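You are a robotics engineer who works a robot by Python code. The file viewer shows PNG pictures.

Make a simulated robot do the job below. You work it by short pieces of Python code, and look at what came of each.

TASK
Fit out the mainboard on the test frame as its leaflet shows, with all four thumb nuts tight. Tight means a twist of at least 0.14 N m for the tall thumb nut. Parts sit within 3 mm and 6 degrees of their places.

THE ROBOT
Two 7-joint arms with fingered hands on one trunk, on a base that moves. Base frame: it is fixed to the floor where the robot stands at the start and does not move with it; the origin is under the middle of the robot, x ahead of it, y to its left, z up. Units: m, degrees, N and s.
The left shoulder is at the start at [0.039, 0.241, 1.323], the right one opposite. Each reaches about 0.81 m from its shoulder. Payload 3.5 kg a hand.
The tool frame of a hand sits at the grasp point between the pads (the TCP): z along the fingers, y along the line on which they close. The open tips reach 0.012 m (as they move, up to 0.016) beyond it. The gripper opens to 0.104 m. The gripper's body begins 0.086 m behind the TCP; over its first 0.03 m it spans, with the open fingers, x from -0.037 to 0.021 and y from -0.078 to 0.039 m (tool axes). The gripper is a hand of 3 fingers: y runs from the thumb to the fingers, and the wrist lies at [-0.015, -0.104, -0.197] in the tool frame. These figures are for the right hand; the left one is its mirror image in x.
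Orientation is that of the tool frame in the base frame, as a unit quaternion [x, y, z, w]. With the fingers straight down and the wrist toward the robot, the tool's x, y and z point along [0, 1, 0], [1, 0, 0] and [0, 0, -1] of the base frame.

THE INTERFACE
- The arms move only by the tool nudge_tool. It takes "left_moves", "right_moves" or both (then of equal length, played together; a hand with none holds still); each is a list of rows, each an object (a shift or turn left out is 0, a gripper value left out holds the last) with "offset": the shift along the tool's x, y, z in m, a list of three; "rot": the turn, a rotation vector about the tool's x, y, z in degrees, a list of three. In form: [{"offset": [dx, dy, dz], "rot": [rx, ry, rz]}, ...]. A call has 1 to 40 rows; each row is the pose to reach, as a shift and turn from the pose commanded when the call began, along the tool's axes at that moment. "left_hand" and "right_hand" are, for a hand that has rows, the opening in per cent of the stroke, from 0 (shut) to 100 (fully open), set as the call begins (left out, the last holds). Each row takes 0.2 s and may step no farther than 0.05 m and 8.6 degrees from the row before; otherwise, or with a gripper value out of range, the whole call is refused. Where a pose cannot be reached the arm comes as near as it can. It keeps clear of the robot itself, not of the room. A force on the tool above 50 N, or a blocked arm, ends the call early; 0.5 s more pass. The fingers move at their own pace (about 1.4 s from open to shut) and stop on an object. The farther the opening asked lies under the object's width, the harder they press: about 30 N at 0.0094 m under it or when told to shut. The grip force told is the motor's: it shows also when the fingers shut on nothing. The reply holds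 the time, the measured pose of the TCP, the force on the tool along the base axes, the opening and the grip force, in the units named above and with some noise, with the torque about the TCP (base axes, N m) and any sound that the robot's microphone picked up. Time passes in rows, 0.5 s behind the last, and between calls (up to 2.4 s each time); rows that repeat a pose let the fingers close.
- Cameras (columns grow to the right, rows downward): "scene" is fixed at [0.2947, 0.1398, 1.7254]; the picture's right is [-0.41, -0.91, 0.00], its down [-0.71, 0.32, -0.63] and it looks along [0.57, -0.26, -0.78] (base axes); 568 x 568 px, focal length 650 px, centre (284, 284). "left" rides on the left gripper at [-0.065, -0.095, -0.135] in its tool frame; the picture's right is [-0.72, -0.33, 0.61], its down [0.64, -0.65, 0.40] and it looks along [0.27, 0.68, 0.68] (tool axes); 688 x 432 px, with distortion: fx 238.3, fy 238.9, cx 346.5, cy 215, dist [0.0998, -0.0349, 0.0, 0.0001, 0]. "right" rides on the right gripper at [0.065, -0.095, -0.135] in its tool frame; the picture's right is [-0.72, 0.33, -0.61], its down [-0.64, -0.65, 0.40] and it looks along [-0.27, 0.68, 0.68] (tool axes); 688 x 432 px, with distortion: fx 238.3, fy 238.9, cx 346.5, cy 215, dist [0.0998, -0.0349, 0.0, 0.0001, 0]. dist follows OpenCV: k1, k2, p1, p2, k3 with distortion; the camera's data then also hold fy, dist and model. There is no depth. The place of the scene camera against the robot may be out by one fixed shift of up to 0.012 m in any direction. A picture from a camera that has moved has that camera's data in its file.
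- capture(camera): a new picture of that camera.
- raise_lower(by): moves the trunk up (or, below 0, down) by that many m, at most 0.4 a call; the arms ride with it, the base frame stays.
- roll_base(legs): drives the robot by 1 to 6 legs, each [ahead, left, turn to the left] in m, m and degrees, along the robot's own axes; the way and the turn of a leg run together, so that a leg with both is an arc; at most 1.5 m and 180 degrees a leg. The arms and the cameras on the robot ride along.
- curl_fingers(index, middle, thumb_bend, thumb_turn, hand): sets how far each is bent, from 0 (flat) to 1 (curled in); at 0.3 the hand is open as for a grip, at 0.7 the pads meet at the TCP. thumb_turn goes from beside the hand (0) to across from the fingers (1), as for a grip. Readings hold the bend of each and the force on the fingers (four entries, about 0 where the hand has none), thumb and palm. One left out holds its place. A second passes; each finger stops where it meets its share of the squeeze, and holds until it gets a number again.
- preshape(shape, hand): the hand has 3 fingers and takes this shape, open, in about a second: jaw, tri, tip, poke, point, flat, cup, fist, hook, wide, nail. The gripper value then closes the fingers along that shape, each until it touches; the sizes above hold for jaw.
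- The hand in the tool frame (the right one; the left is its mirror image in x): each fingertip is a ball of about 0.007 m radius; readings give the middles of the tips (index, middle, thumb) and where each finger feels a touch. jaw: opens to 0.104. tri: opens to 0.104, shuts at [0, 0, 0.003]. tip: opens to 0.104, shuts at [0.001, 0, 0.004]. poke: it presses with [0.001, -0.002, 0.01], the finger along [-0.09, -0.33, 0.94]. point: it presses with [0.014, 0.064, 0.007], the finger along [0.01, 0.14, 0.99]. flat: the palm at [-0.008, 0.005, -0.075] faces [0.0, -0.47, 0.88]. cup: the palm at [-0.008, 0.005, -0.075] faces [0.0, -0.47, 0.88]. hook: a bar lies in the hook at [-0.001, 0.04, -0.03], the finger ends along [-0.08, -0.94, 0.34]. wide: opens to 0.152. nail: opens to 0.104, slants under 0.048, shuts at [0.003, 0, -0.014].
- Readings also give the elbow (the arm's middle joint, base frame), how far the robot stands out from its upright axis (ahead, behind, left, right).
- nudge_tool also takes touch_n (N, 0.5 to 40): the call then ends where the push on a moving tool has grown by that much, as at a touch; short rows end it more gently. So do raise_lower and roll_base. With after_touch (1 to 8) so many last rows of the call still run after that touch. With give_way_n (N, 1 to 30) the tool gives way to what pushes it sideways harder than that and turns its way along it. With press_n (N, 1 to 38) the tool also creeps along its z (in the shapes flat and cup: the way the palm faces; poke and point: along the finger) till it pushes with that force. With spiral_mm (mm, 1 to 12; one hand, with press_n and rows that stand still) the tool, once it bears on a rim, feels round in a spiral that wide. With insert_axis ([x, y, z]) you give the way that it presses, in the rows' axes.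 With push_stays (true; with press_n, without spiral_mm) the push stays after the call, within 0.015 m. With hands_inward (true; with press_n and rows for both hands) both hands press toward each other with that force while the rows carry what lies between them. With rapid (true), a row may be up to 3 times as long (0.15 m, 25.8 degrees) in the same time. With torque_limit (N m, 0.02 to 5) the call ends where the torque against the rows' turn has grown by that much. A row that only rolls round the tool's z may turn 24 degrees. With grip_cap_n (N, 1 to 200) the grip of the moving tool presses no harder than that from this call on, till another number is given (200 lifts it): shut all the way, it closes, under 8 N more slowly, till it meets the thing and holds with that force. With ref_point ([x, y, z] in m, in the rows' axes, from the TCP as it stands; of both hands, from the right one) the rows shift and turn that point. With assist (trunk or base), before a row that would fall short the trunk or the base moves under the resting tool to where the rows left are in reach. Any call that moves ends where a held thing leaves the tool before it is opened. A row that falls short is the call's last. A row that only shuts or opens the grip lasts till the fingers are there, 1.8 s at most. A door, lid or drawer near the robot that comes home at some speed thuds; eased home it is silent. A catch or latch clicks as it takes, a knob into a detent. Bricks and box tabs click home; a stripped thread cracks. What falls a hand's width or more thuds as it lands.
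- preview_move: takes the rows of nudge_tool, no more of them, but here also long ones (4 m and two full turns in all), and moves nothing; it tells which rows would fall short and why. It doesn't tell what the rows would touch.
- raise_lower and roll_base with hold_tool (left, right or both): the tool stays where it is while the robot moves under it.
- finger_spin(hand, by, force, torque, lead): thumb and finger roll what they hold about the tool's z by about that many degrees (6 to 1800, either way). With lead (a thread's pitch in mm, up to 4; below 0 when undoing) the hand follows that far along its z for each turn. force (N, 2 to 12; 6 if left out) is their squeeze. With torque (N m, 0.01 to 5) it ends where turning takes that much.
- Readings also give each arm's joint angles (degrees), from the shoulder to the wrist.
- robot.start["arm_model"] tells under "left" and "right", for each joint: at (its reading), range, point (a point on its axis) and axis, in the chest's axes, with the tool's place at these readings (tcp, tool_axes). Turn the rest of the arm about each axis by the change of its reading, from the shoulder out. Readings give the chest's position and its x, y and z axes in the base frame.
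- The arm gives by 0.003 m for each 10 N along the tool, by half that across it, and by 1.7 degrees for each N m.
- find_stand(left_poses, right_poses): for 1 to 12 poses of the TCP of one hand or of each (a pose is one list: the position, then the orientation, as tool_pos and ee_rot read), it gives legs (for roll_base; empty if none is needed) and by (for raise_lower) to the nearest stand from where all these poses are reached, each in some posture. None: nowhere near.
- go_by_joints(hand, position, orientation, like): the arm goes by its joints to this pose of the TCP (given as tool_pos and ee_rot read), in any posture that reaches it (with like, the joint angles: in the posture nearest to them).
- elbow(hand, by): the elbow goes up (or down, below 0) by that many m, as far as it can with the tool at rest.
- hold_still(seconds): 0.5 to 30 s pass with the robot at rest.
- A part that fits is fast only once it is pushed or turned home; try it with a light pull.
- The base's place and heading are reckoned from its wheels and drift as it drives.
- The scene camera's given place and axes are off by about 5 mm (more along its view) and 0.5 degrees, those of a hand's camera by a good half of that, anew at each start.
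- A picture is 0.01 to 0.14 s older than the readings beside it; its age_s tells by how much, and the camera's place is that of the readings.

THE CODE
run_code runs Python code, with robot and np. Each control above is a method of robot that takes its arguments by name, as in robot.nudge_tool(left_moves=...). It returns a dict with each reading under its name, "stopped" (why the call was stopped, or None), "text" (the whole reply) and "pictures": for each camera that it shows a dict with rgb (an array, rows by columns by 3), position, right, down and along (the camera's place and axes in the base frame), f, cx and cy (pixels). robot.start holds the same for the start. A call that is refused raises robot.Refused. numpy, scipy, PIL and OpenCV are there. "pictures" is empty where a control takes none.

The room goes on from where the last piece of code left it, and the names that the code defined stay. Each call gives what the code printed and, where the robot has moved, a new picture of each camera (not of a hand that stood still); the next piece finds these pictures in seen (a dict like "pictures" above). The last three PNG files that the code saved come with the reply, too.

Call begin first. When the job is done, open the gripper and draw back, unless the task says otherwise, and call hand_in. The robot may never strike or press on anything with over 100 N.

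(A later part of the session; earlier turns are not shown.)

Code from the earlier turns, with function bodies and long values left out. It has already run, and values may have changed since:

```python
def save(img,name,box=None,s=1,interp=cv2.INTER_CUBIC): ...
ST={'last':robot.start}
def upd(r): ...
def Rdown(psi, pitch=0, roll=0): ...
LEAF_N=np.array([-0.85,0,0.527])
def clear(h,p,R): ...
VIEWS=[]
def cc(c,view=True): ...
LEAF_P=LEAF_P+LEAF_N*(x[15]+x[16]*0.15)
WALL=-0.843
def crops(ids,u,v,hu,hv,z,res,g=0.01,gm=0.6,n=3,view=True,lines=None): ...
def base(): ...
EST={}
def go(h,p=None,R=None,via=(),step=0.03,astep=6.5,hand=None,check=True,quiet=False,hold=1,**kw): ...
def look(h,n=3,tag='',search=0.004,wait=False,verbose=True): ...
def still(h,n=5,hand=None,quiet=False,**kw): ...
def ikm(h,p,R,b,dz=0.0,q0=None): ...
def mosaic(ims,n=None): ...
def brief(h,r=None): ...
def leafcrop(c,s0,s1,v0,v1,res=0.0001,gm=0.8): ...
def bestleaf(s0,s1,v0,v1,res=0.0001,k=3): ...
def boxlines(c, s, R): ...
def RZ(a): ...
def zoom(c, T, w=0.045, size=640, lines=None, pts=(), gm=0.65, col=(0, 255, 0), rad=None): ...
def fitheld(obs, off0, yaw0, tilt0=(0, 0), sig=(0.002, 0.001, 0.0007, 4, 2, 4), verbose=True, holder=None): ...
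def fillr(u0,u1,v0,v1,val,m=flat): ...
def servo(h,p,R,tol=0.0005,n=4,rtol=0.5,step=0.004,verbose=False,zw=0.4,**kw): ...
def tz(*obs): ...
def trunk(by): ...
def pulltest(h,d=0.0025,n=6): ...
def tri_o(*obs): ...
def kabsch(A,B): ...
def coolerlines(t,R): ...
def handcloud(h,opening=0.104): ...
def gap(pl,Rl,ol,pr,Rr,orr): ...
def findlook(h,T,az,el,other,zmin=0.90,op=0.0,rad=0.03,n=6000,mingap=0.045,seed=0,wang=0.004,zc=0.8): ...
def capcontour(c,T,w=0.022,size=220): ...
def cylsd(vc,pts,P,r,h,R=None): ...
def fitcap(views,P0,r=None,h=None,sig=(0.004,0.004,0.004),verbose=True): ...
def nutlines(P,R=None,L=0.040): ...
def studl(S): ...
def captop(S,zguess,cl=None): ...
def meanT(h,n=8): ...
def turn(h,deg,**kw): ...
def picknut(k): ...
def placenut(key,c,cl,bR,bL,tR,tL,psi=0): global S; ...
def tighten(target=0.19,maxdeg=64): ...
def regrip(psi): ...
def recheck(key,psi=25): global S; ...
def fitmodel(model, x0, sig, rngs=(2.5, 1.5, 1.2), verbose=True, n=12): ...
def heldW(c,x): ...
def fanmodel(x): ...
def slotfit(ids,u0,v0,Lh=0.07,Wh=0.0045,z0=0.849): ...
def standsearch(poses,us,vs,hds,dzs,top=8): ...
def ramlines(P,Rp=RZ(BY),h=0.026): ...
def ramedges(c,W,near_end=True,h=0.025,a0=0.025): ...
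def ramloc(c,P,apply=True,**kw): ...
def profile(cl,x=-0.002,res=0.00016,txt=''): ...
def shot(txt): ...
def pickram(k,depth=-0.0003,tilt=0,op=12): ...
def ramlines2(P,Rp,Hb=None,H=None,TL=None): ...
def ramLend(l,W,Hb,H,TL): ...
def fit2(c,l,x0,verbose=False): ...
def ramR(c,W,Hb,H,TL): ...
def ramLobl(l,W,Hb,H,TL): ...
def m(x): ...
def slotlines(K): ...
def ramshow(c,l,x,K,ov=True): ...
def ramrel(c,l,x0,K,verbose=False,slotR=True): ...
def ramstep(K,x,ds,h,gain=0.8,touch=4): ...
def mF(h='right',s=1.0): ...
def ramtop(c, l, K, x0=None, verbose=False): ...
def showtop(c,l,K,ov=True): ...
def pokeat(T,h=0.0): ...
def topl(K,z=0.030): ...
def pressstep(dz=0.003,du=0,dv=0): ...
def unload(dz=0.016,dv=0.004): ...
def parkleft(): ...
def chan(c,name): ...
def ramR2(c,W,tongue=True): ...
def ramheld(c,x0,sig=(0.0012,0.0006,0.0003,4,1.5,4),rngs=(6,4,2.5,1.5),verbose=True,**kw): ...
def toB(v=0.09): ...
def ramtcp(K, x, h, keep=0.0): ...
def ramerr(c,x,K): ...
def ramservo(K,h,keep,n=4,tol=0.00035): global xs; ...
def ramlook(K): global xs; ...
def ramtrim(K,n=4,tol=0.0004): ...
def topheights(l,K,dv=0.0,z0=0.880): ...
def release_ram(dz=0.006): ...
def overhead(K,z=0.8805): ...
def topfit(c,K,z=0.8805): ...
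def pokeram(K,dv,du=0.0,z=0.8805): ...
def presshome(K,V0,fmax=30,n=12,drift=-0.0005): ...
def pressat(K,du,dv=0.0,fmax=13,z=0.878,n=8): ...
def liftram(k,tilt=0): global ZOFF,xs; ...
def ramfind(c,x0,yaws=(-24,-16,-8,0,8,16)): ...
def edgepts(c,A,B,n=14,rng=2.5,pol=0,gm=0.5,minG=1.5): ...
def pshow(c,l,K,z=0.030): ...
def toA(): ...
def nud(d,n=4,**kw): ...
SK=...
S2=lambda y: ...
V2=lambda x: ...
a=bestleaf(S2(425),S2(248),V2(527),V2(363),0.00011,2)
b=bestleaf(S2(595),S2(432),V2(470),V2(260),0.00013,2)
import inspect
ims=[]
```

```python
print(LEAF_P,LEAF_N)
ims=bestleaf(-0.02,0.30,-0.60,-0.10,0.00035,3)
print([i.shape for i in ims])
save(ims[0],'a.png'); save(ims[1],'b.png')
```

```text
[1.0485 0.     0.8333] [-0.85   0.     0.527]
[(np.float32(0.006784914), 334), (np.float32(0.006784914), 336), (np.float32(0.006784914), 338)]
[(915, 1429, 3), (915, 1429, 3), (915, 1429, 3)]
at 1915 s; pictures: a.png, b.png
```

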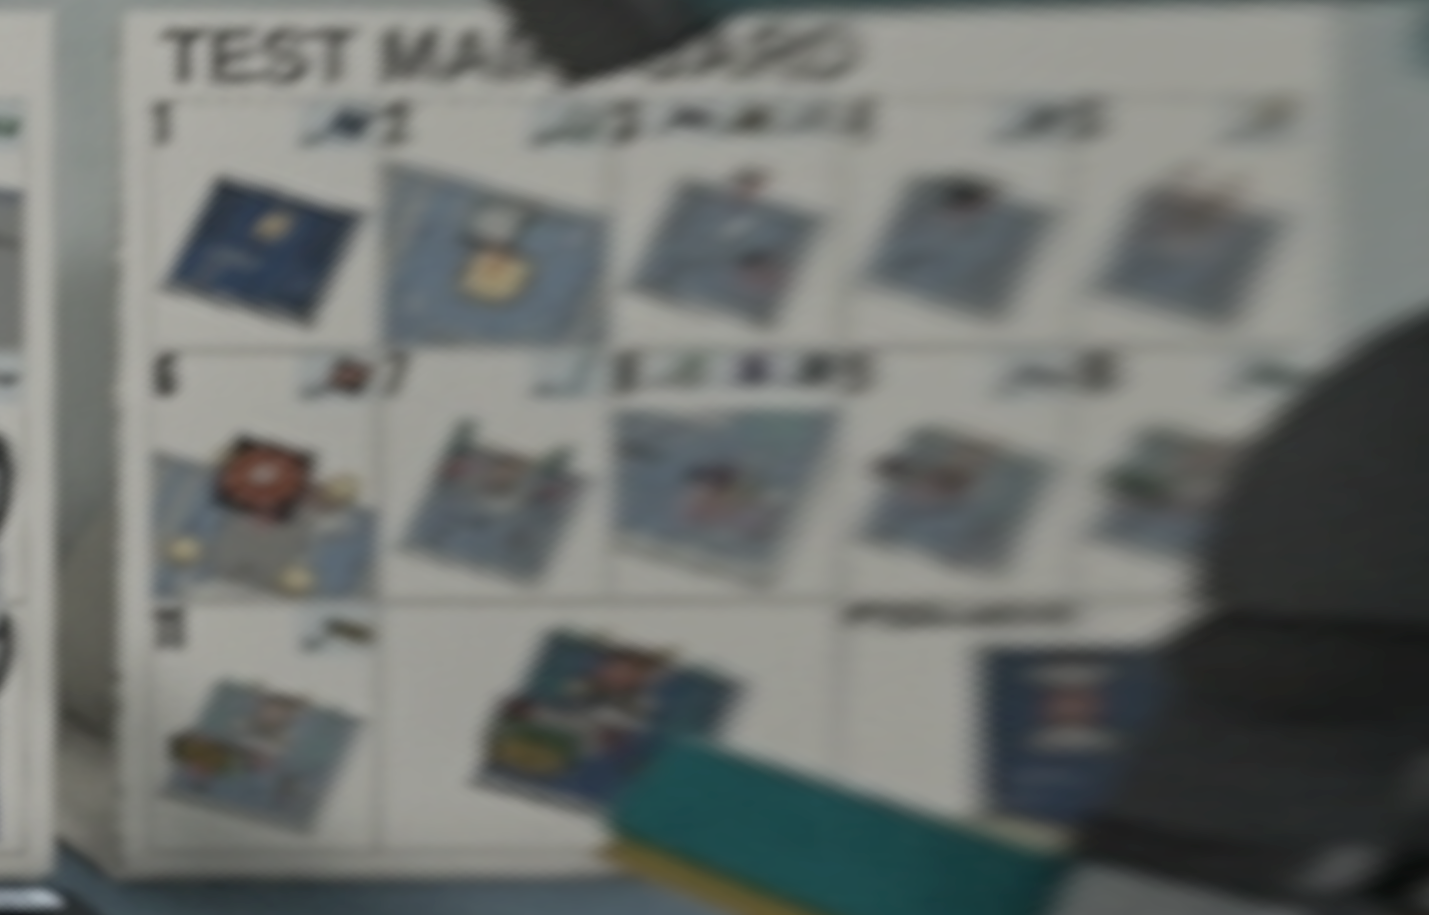

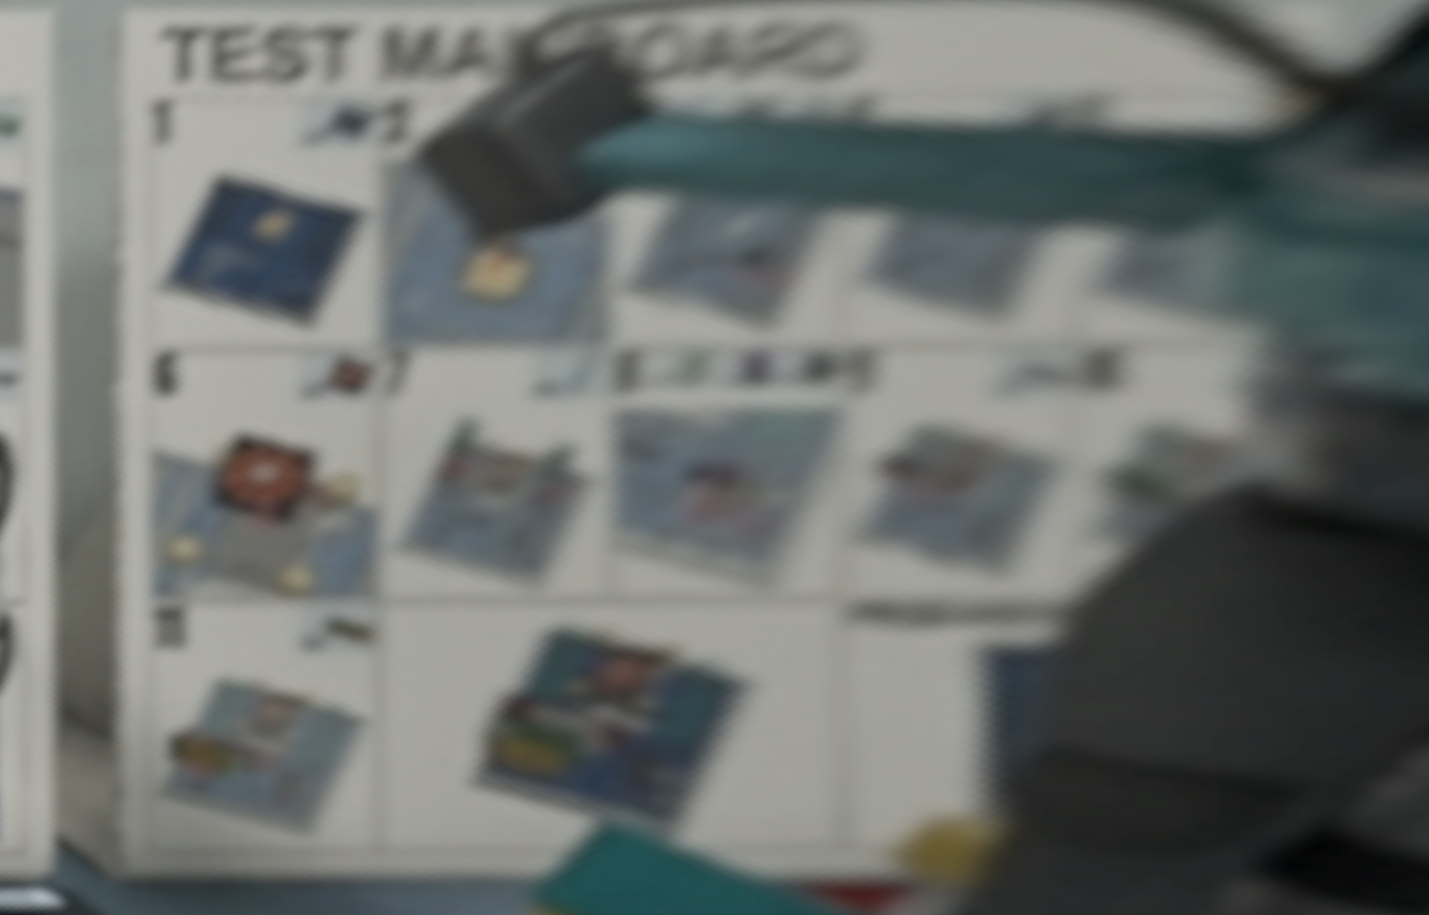

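```python
r=go('right',[0.90,-0.40,0.98],Rdown(0),quiet=True)
r=upd(robot.preshape(shape='tip',hand='right')); r=still('right',6,hand=30,quiet=True)
toA()
b=base()
for psi in (0,-20,-45):
  for p in ([0.768,-0.775,0.85],[0.768,-0.688,0.85],[0.772,-0.386,0.866],[0.772,-0.336,0.866]):
    print(psi,p,ikm('right',p,Rdown(psi),b,0,ST['last']['right_joint angles']),clear('right',np.array(p),Rdown(psi)))
```

```text
base [ 0.411 -0.185 -0.179] None [0.548, 0.24, 0.563, 0.501] {}
locate 592 r [35, 61] inl 92 med 0.15 dTCP mm [-0.85  0.73  1.43] drot [ 0.06 -0.06  0.04]
[ 0.41   -0.1846 -0.1353]
0 [0.768, -0.775, 0.85] {'err': 0.0, 'marg': 57, 'q': [-8, 45, 21, 71, 68, -49, -38], 'elb': [0.43, -0.64, 1.11]} {'leaf': 9, 'wall': 0.031, 'low': 0.838}
0 [0.768, -0.688, 0.85] {'err': 0.0, 'marg': 48, 'q': [-17, 43, 14, 91, 54, -44, -14], 'elb': [0.4, -0.64, 1.11]} {'leaf': 9, 'wall': 0.118, 'low': 0.838}
0 [0.772, -0.386, 0.866] {'err': 0.0, 'marg': 24, 'q': [2, 38, -39, 120, 0, -68, 52], 'elb': [0.47, -0.6, 1.07]} {'leaf': 0.183, 'wall': 0.42, 'low': 0.854}
0 [0.772, -0.336, 0.866] {'err': 0.0, 'marg': 25, 'q': [2, 27, -39, 118, -7, -73, 48], 'elb': [0.47, -0.55, 1.05]} {'leaf': 0.183, 'wall': 0.47, 'low': 0.854}
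-20 [0.768, -0.775, 0.85] {'err': 0.0, 'marg': 52, 'q': [-13, 45, 17, 80, 47, -42, 1], 'elb': [0.42, -0.65, 1.12]} {'leaf': 9, 'wall': 0.016, 'low': 0.838}
-20 [0.768, -0.688, 0.85] {'err': 0.0, 'marg': 46, 'q': [-19, 45, 9, 98, 30, -45, 27], 'elb': [0.39, -0.64, 1.12]} {'leaf': 0.365, 'wall': 0.103, 'low': 0.838}
-20 [0.772, -0.386, 0.866] {'err': 0.0, 'marg': 25, 'q': [3, 30, -40, 119, -11, -83, 67], 'elb': [0.47, -0.56, 1.05]} {'leaf': 0.18, 'wall': 0.405, 'low': 0.854}
-20 [0.772, -0.336, 0.866] {'err': 0.0, 'marg': 28, 'q': [3, 20, -42, 116, -18, -86, 64], 'elb': [0.47, -0.51, 1.03]} {'leaf': 0.18, 'wall': 0.455, 'low': 0.854}
-45 [0.768, -0.775, 0.85] {'err': 0.0, 'marg': 54, 'q': [-12, 44, 12, 87, 21, -52, 44], 'elb': [0.42, -0.64, 1.11]} {'leaf': 9, 'wall': -0.004, 'low': 0.838}
-45 [0.768, -0.688, 0.85] {'err': 0.0, 'marg': 42, 'q': [-15, 48, -2, 101, 11, -60, 67], 'elb': [0.41, -0.65, 1.12]} {'leaf': 0.324, 'wall': 0.083, 'low': 0.838}
-45 [0.772, -0.386, 0.866] {'err': 0.0, 'marg': 21, 'q': [-1, 11, -30, 113, -28, -94, 72], 'elb': [0.45, -0.47, 1.02]} {'leaf': 0.187, 'wall': 0.385, 'low': 0.854}
-45 [0.772, -0.336, 0.866] {'err': 0.0, 'marg': 22, 'q': [-2, 0, -31, 109, -38, -93, 69], 'elb': [0.45, -0.41, 1.02]} {'leaf': 0.187, 'wall': 0.435, 'low': 0.854}
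at 1924 s; pictures: scene, right, left
```

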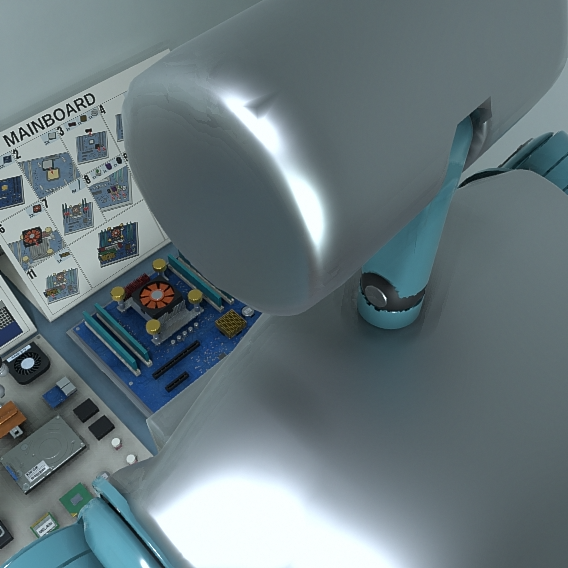

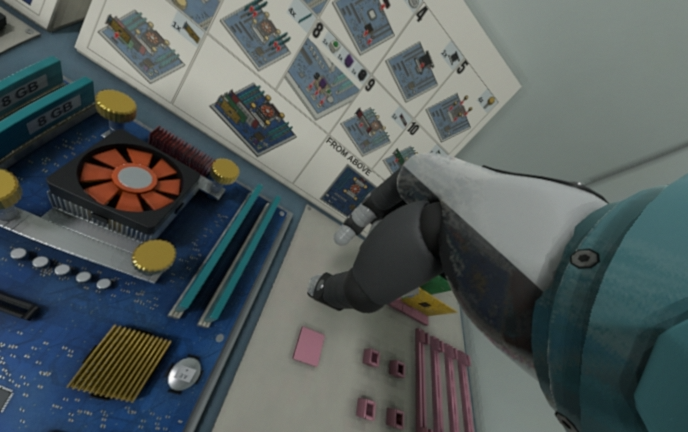

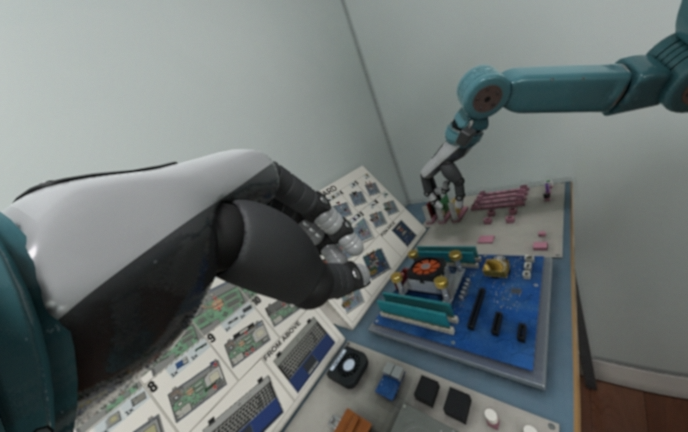

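```python
cl=VIEWS[592]
save(leafcrop(cl,0.0,0.20,-0.58,-0.12,0.0003)[0],'leaf.png')
PV=[]
for p,psi,pt in [([0.86,-0.70,0.93],0,0),([0.81,-0.74,0.89],0,0),([0.775,-0.735,0.885],0,0),([0.775,-0.775,0.885],0,0)]:
    r=go('right',p,Rdown(psi,pt),quiet=True); c=look('right',4); PV.append(c['id']); print(c['id'],ST['last']['right_elbow'] if 'right_elbow' in ST['last'] else '')
save(mosaic([zoom(VIEWS[i],np.array([0.768,-0.732,0.84]),w=0.07,size=700) for i in PV],2),'a.png')
```

```text
locate 593 r [0, 8] inl 8 med 0.11 dTCP mm [-0.92  0.49  0.79] drot [ 0.   -0.02  0.06]
  vis p [ 857.34 -699.87  931.71] est err [ 1.03  0.96 -0.1 ] psi -0.18 [-0.0023  0.0012]
593 [0.664, -0.4776, 1.1628]
locate: too few [0, 1]
594 [0.6372, -0.4914, 1.1599]
locate: too few [0, 1]
595 [0.6051, -0.5035, 1.1682]
locate: too few [0, 0]
596 [0.6233, -0.4998, 1.1691]
at 1930 s; pictures: scene, right, leaf.png, a.png
```

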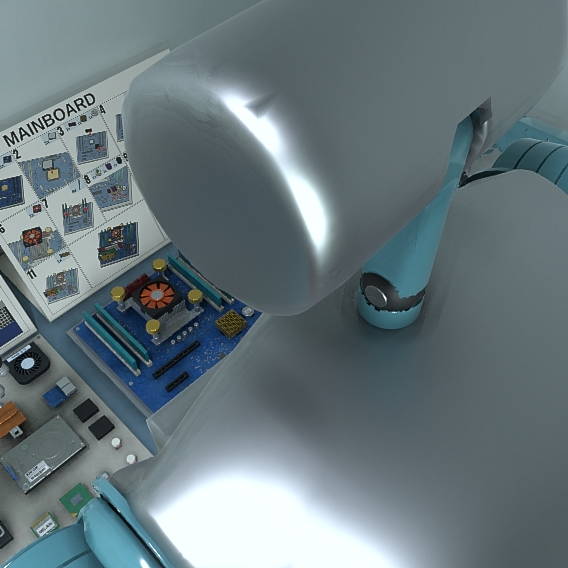

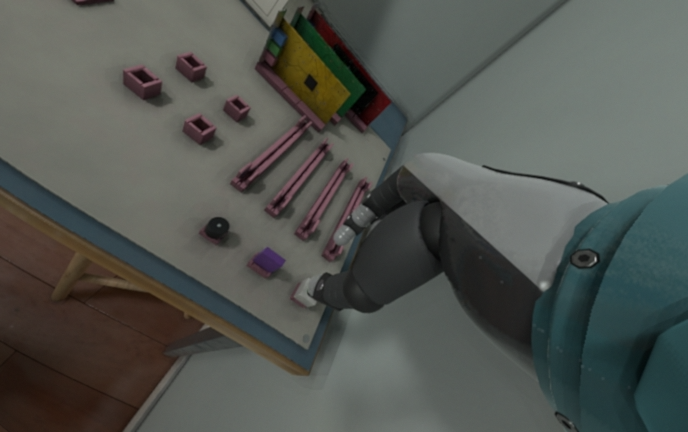

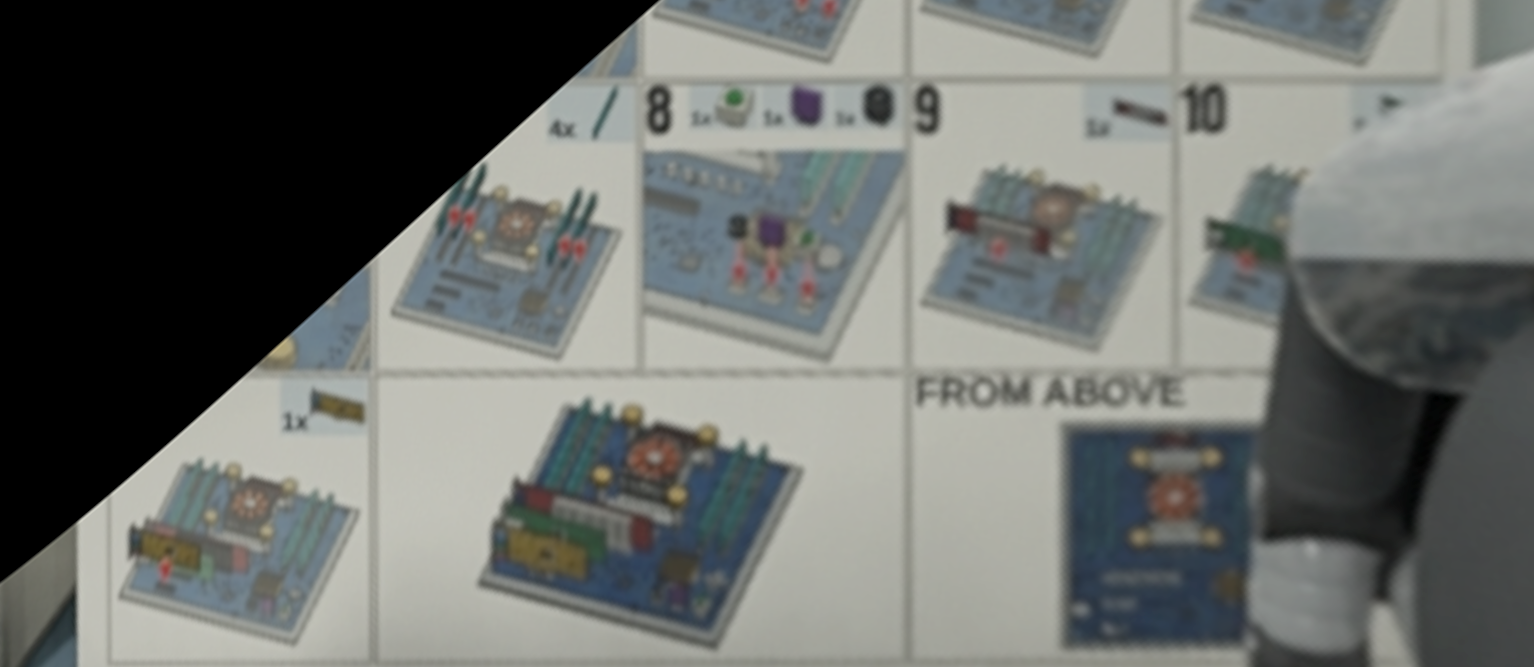

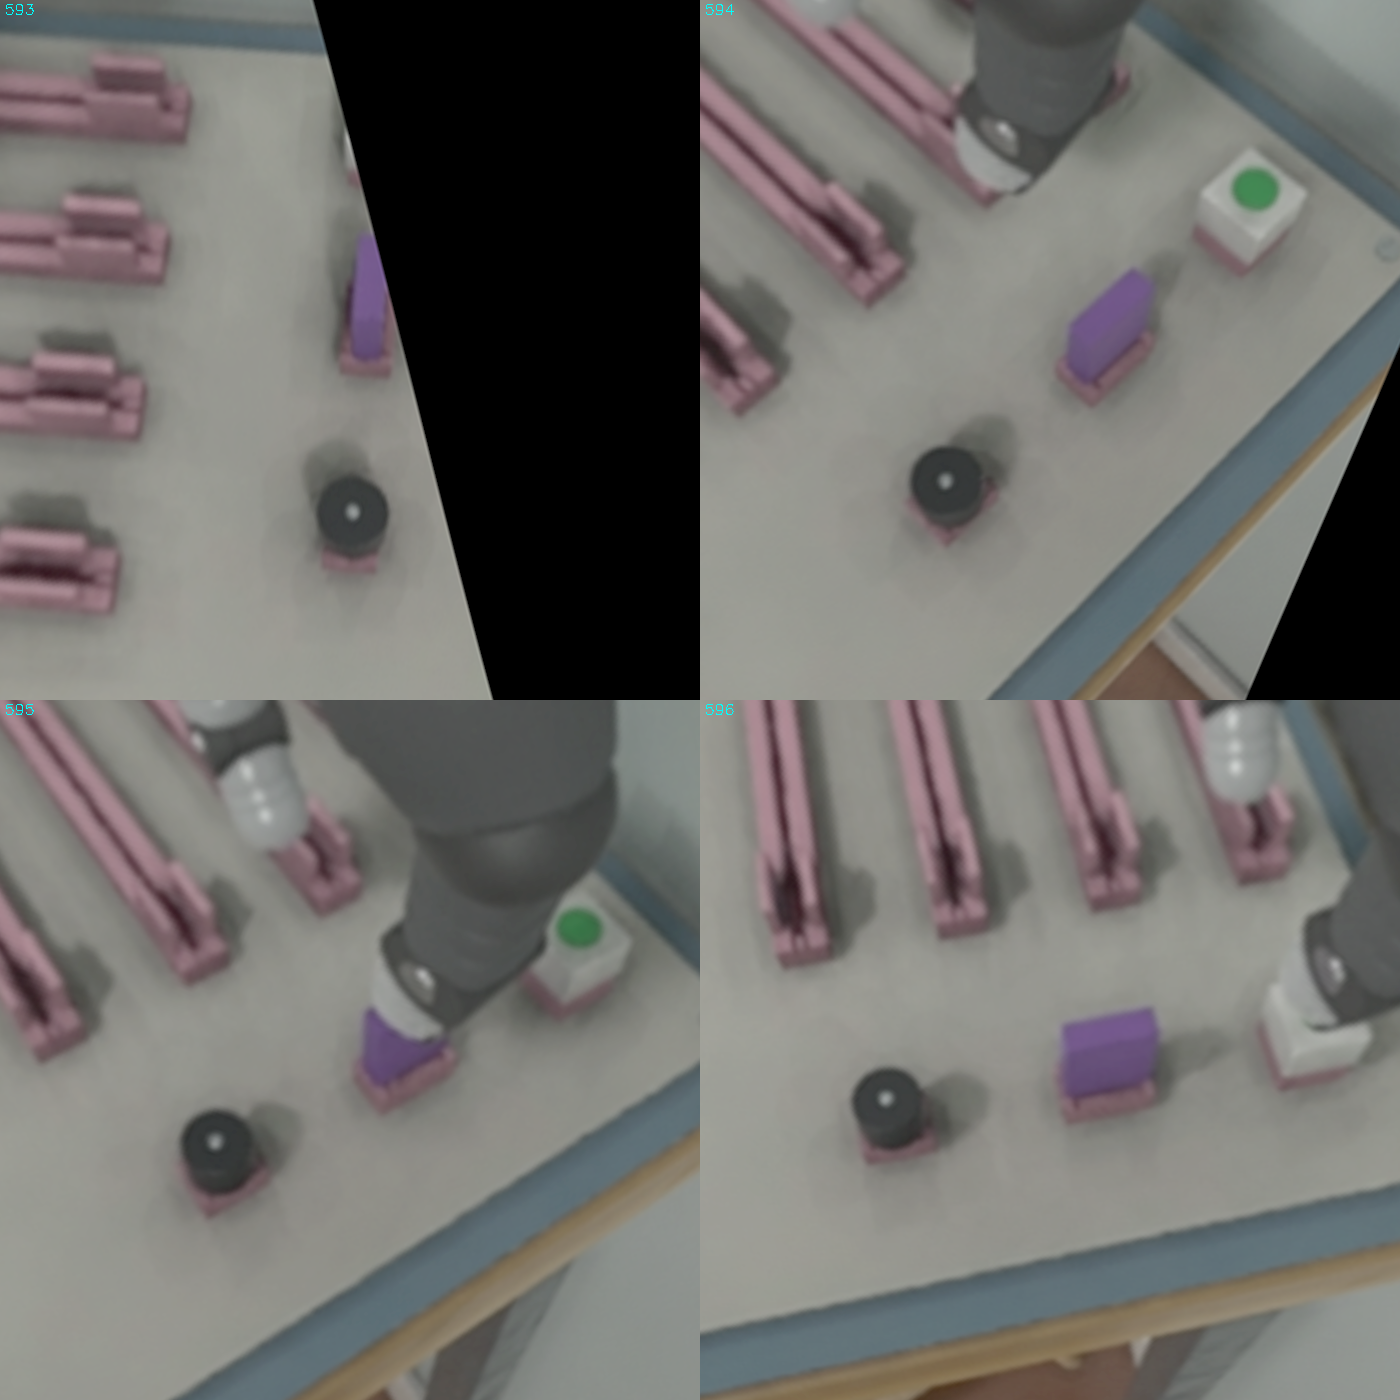

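```python
ims=[]
for T in ([0.768,-0.688,0.836],[0.768,-0.732,0.84],[0.768,-0.776,0.836]):
    for i in [594,595,596,452]:
        ims.append(zoom(VIEWS[i],np.array(T),w=0.02,size=400))
save(mosaic(ims,4),'a.png')
save(crops([593,594,595,596,297,452],0.768,-0.732,0.02,0.065,0.84,0.00017,n=2),'b.png')
```

```text
at 1930 s; pictures: a.png, b.png
```

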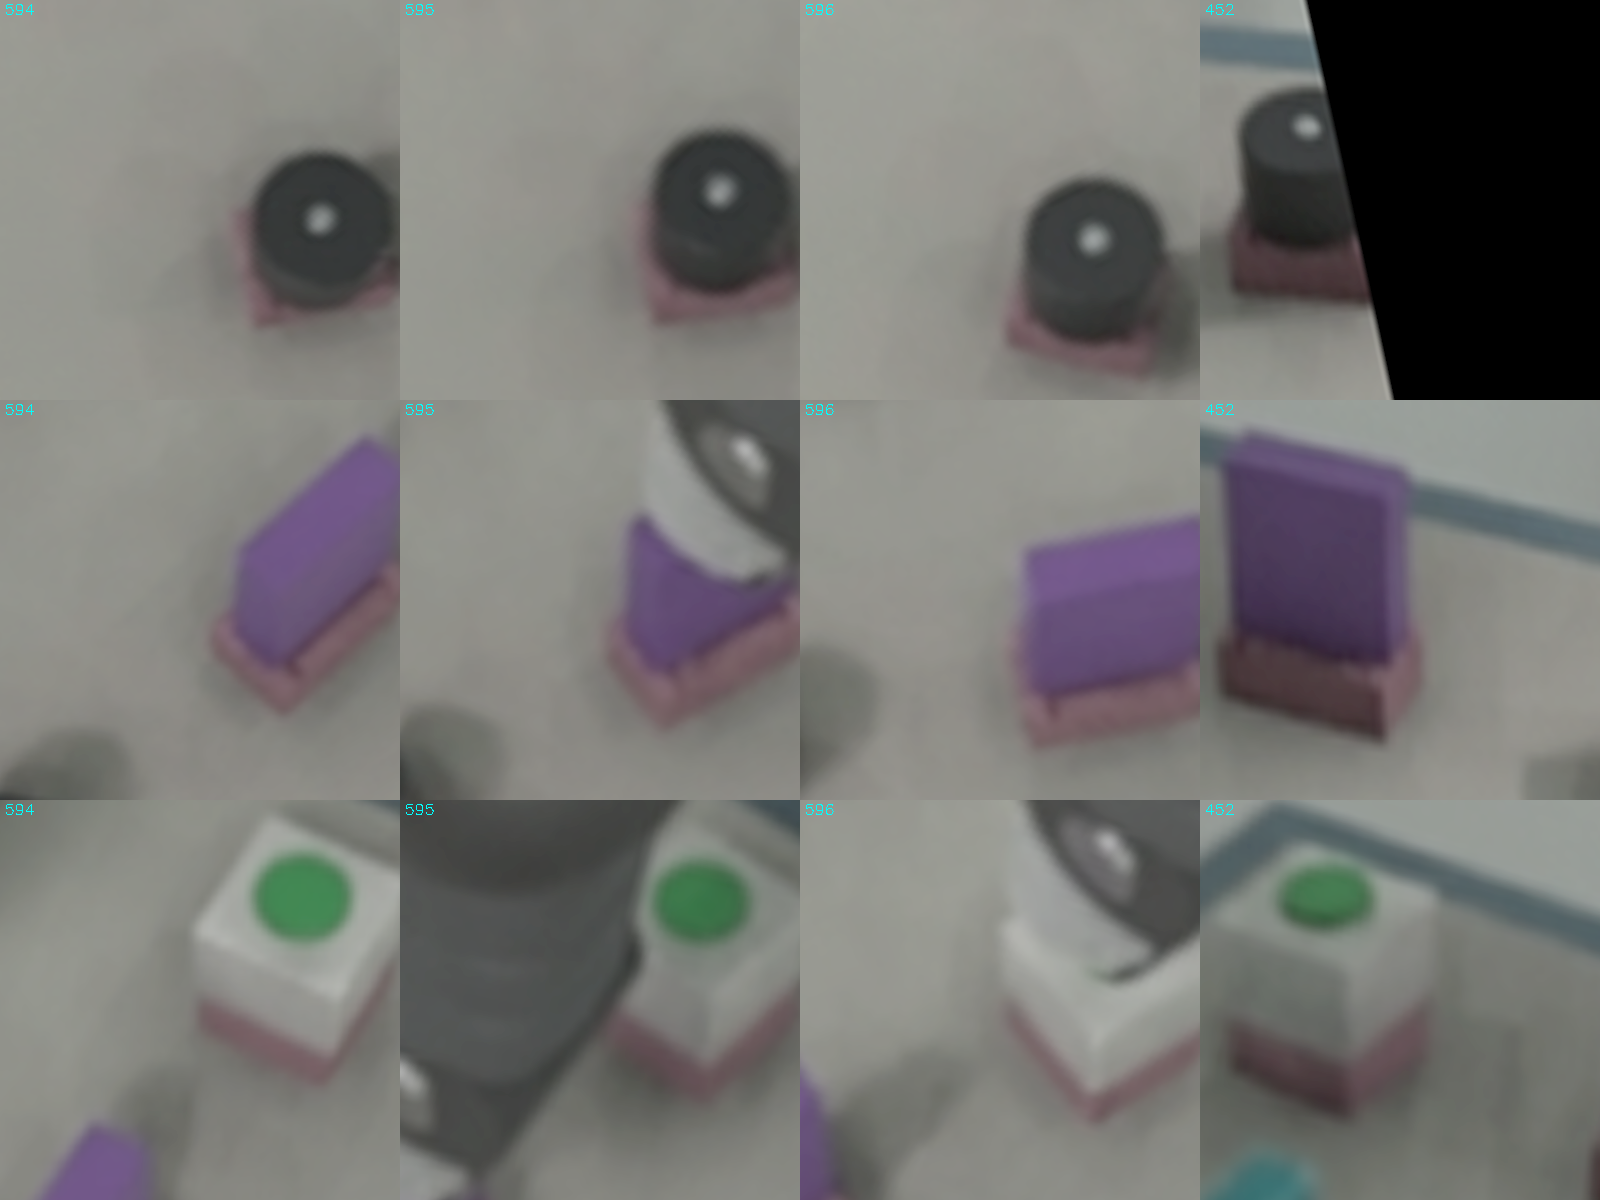

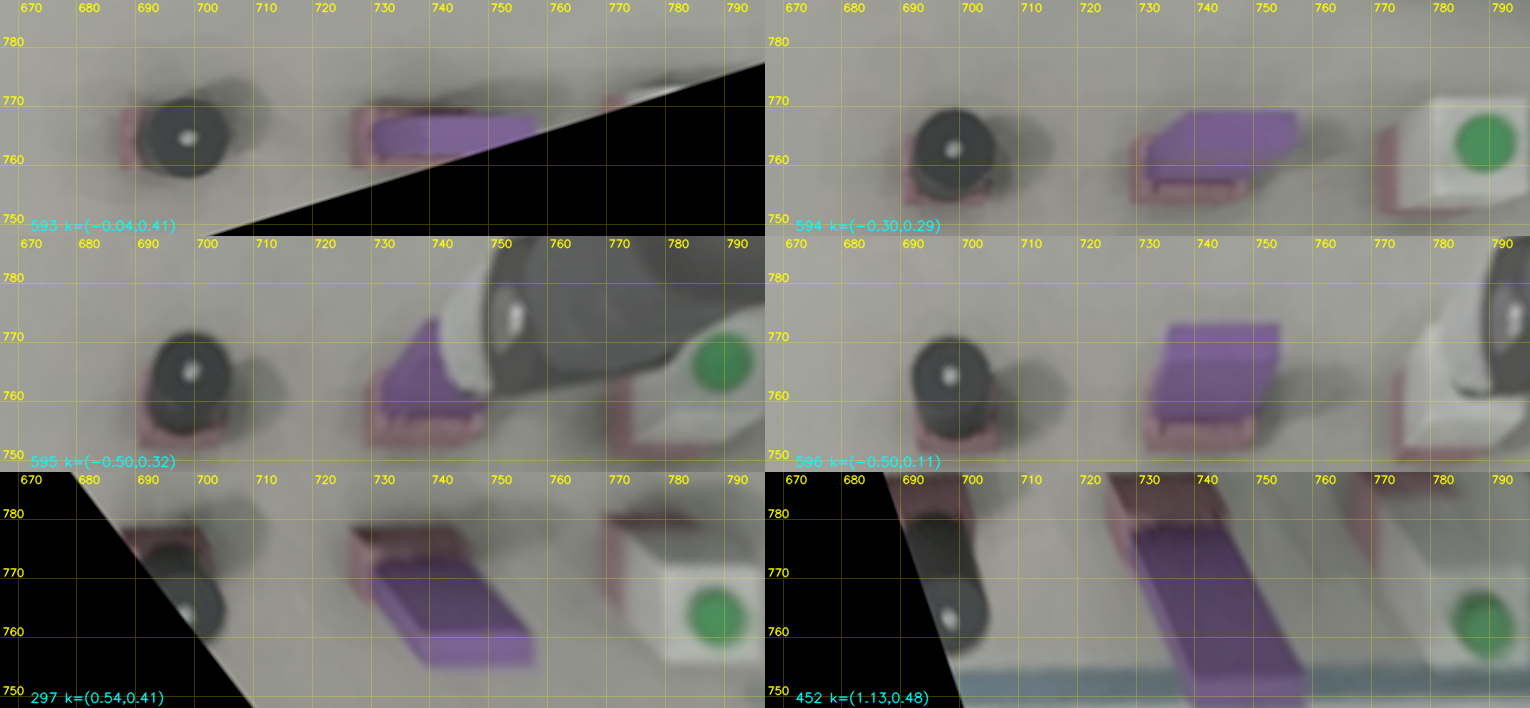

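```python
print(np.round(np.array(ST['last']['right_fingertips'])*1e3,1),ST['last']['right_joint angles'])
print([k for k in ST['last'].keys()])
for ro in (0,-8,-12,-16):
    R=Rdown(0.27,0,ro); p=np.array([0.765,-0.788,0.838]); Q=R.apply(handcloud('right',0.03)[:,:3])+p
    print(ro,clear('right',p,R),round((Q[:,1]-handcloud('right',0.03)[:,3]).min()-WALL,3),np.round(R.as_matrix()[:,2],2),ikm('right',p,R,base(),0,ST['last']['right_joint angles']),ikm('right',[0.772,-0.386,0.86],R,base(),0,ST['last']['right_joint angles']))
```

```text
[[  0.2  23.9   4.5]
 [ -8.9  -4.3 -47.3]
 [  0.3 -24.9   2.9]] [-15.1, 58.7, 10.2, 76.5, 78.8, -39.7, -27.1]
['stopped', 'text', 'time', 'left_tool_pos', 'left_ee_rot', 'left_ft_force', 'left_torque', 'left_opening', 'left_grasp_force', 'left_shape', 'left_bend', 'left_finger forces', 'left_fingertips', 'left_joint angles', 'left_elbow', 'right_tool_pos', 'right_ee_rot', 'right_ft_force', 'right_torque', 'right_opening', 'right_grasp_force', 'right_shape', 'right_bend', 'right_finger forces', 'right_fingertips', 'right_joint angles', 'right_elbow', 'trunk travel left (down, up)', 'robot x, y, heading', 'stands out', 'chest position', 'chest axes', 'pictures', 'arm_model', "right joints allow a turn about the tool's z of", 'left_mean force', 'right_mean force', 'left hand out of reach, approached as far as the arm can', "left joints allow a turn about the tool's z of", 'right_touch', 'stopped in row 9 (right hand)', 'heard', 'stopped in row 10 (right hand)', 'stopped in row 4 (right hand)', 'stopped in row 3 (right hand)', 'stopped in row 13 (right hand)', 'stopped in row 12 (right hand)', 'stopped in row 11 (right hand)', 'stopped in row 21 (right hand)', 'stopped in row 16 (right hand)', 'fingers rolled', 'strokes', 'stopped in row 18 (right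 hand)', 'stopped in row 14 (right hand)', 'stopped in row 15 (right hand)']
0 {'leaf': 9, 'wall': 0.018, 'low': 0.826} -0.008 [ 0.  0. -1.] {'err': 0.0, 'marg': 57, 'q': [-9, 53, 8, 65, 83, -39, -42], 'elb': [0.44, -0.67, 1.14]} {'err': 0.0, 'marg': 25, 'q': [-7, 25, -24, 119, -2, -67, 35], 'elb': [0.43, -0.54, 1.05]}
-8 {'leaf': 9, 'wall': 0.025, 'low': 0.823} 0.016 [ 0.   -0.14 -0.99] {'err': 0.0, 'marg': 52, 'q': [-13, 54, 6, 73, 69, -32, -28], 'elb': [0.43, -0.67, 1.15]} {'err': 0.0, 'marg': 25, 'q': [-8, 16, -22, 118, -13, -71, 26], 'elb': [0.42, -0.5, 1.03]}
-12 {'leaf': 9, 'wall': 0.025, 'low': 0.821} 0.026 [ 0.   -0.21 -0.98] {'err': 0.0, 'marg': 51, 'q': [-15, 53, 7, 76, 58, -31, -21], 'elb': [0.42, -0.67, 1.14]} {'err': 0.0, 'marg': 26, 'q': [-9, 10, -21, 117, -19, -72, 20], 'elb': [0.41, -0.47, 1.03]}
-16 {'leaf': 9, 'wall': 0.024, 'low': 0.82} 0.034 [ 0.   -0.28 -0.96] {'err': 0.0, 'marg': 50, 'q': [-15, 50, 9, 79, 48, -32, -17], 'elb': [0.42, -0.66, 1.13]} {'err': 0.0, 'marg': 27, 'q': [-9, 9, -23, 116, -24, -73, 20], 'elb': [0.41, -0.46, 1.02]}
at 1930 s; pictures: none, as the robot has not moved
```

```python
RB=Rdown(0.27,0,-12)
def ballmid(h='right'):
    t=np.array(ST['last'][h+'_fingertips']); return (t[0]+t[2])/2
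BM=np.array([0.0002,-0.0005,0.0037])
PL={'btn':np.array([0.765,-0.7878,0.841]),'pur':np.array([0.7647,-0.7436,0.852]),'buz':np.array([0.7645,-0.698,0.841])}
r=go('right',[0.80,-0.775,0.885],RB,quiet=True); c1=look('right',4)
G=PL['btn']+[0,0,-0.005]
r=go('right',G-RB.apply(BM)+[0,0,0.022],RB,step=0.01,quiet=True,touch_n=5); c2=look('right',4); print(brief('right'))
L=boxlines(PL['btn'],(0.016,0.016,0.012),RZ(0.27))
save(mosaic([zoom(c,PL['btn'],w=0.03,size=600,lines=L) for c in (c1,c2,VIEWS[594],VIEWS[452])],2),'a.png')
```

```text
locate: too few [0, 0]
locate: too few [0, 0]
r p=[ 765.1 -786.4  862.4] psi=0.4 z=[ 0.003 -0.211] F=[-0.  -0.6 -0.2] T=[-0.03  0.02  0.02] op=29.6 gf=0.1 elb=[ 0.42 -0.68  1.17] q=[-19, 58, 6, 81, 58, -30, -13]
at 1934 s; pictures: scene, right, a.png
```

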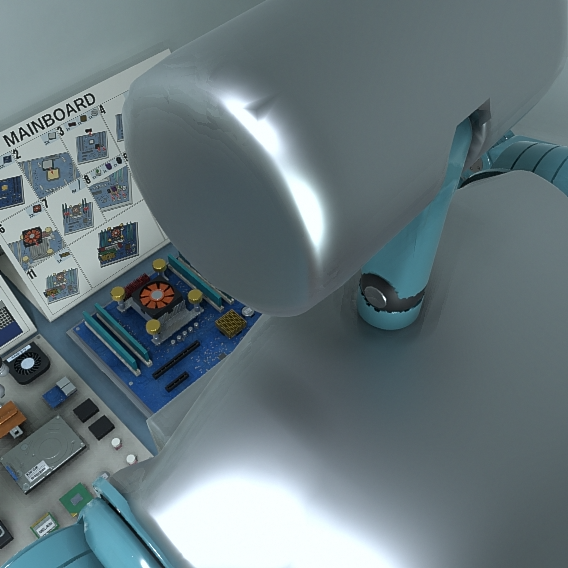

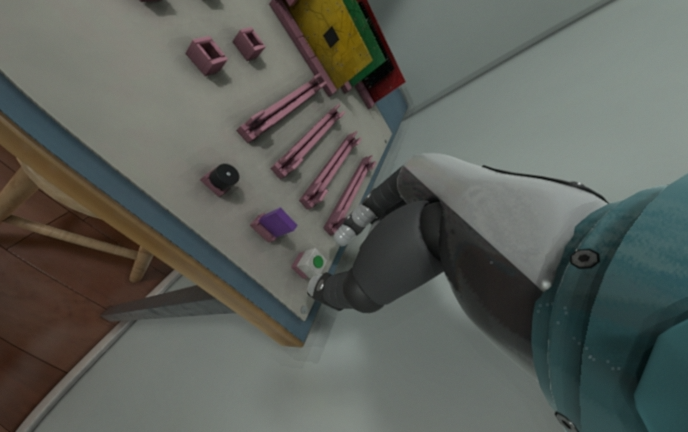

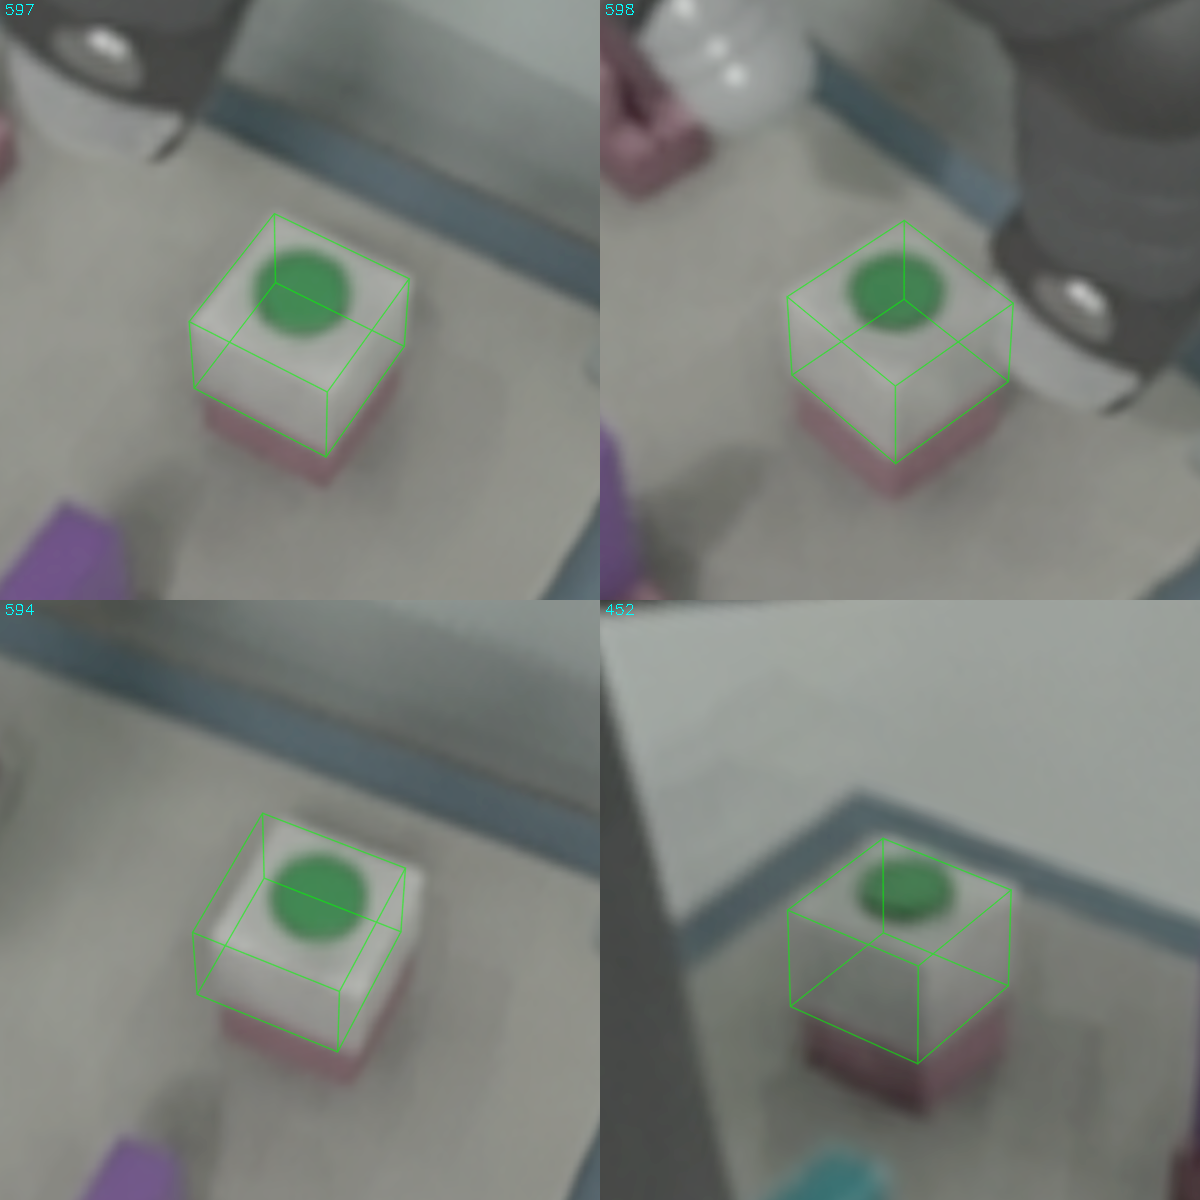

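```python
def visedges(c,P,R,s,inner=True,skip=()):
    # box: P centre of the top face, R part axes, s=(a,b,h); returns visible edges
    o=cc(c)['position']; a,b,h=s; V=lambda x,y,z: P+R.apply([x*a/2,y*b/2,-z*h]); q=R.inv().apply(o-P)
    fx={1:q[0]>a/2,-1:q[0]<-a/2}; fy={1:q[1]>b/2,-1:q[1]<-b/2}; fz={0:q[2]>0,1:q[2]<-h}; E=[]
    def add(name,A,B,f1,f2):
        if name in skip: return
        if (f1!=f2) or (inner and f1 and f2): E.append((name,A+(B-A)*0.12,B-(B-A)*0.12))
    for z in(0,1):
        for x in(1,-1): add('z%dx%+d'%(z,x),V(x,-1,z),V(x,1,z),fz[z],fx[x])
        for y in(1,-1): add('z%dy%+d'%(z,y),V(-1,y,z),V(1,y,z),fz[z],fy[y])
    for x in(1,-1):
        for y in(1,-1): add('x%+dy%+d'%(x,y),V(x,y,0),V(x,y,1),fx[x],fy[y])
    return E
def ringedges(P,R,r,n=12,a0=0,a1=360):
    A=np.radians(np.linspace(a0,a1,n+1)); k=r/np.cos((A[1]-A[0])/2)**0.67
    Q=[P+R.apply([k*np.cos(t),k*np.sin(t),0]) for t in A]; return [('r',Q[i],Q[i+1]) for i in range(n)]
r=go('right',G-RB.apply(BM),RB,step=0.005,quiet=True,touch_n=4); c3=look('right',4,verbose=False); print(brief('right'))
save(mosaic([zoom(c,PL['btn'],w=0.03,size=600,lines=l) for c,l in ((c3,L),(c3,None))],2),'a.png')
```

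```text
r p=[ 764.9 -786.5  838.9] psi=0.4 z=[-0.001 -0.209] F=[-0.8  0.3 -0.5] T=[-0.02  0.02 -0.02] op=29.6 gf=0.0 elb=[ 0.42 -0.68  1.16] q=[-15, 56, 2, 76, 59, -28, -16]
at 1935 s; pictures: scene, right, a.png
```

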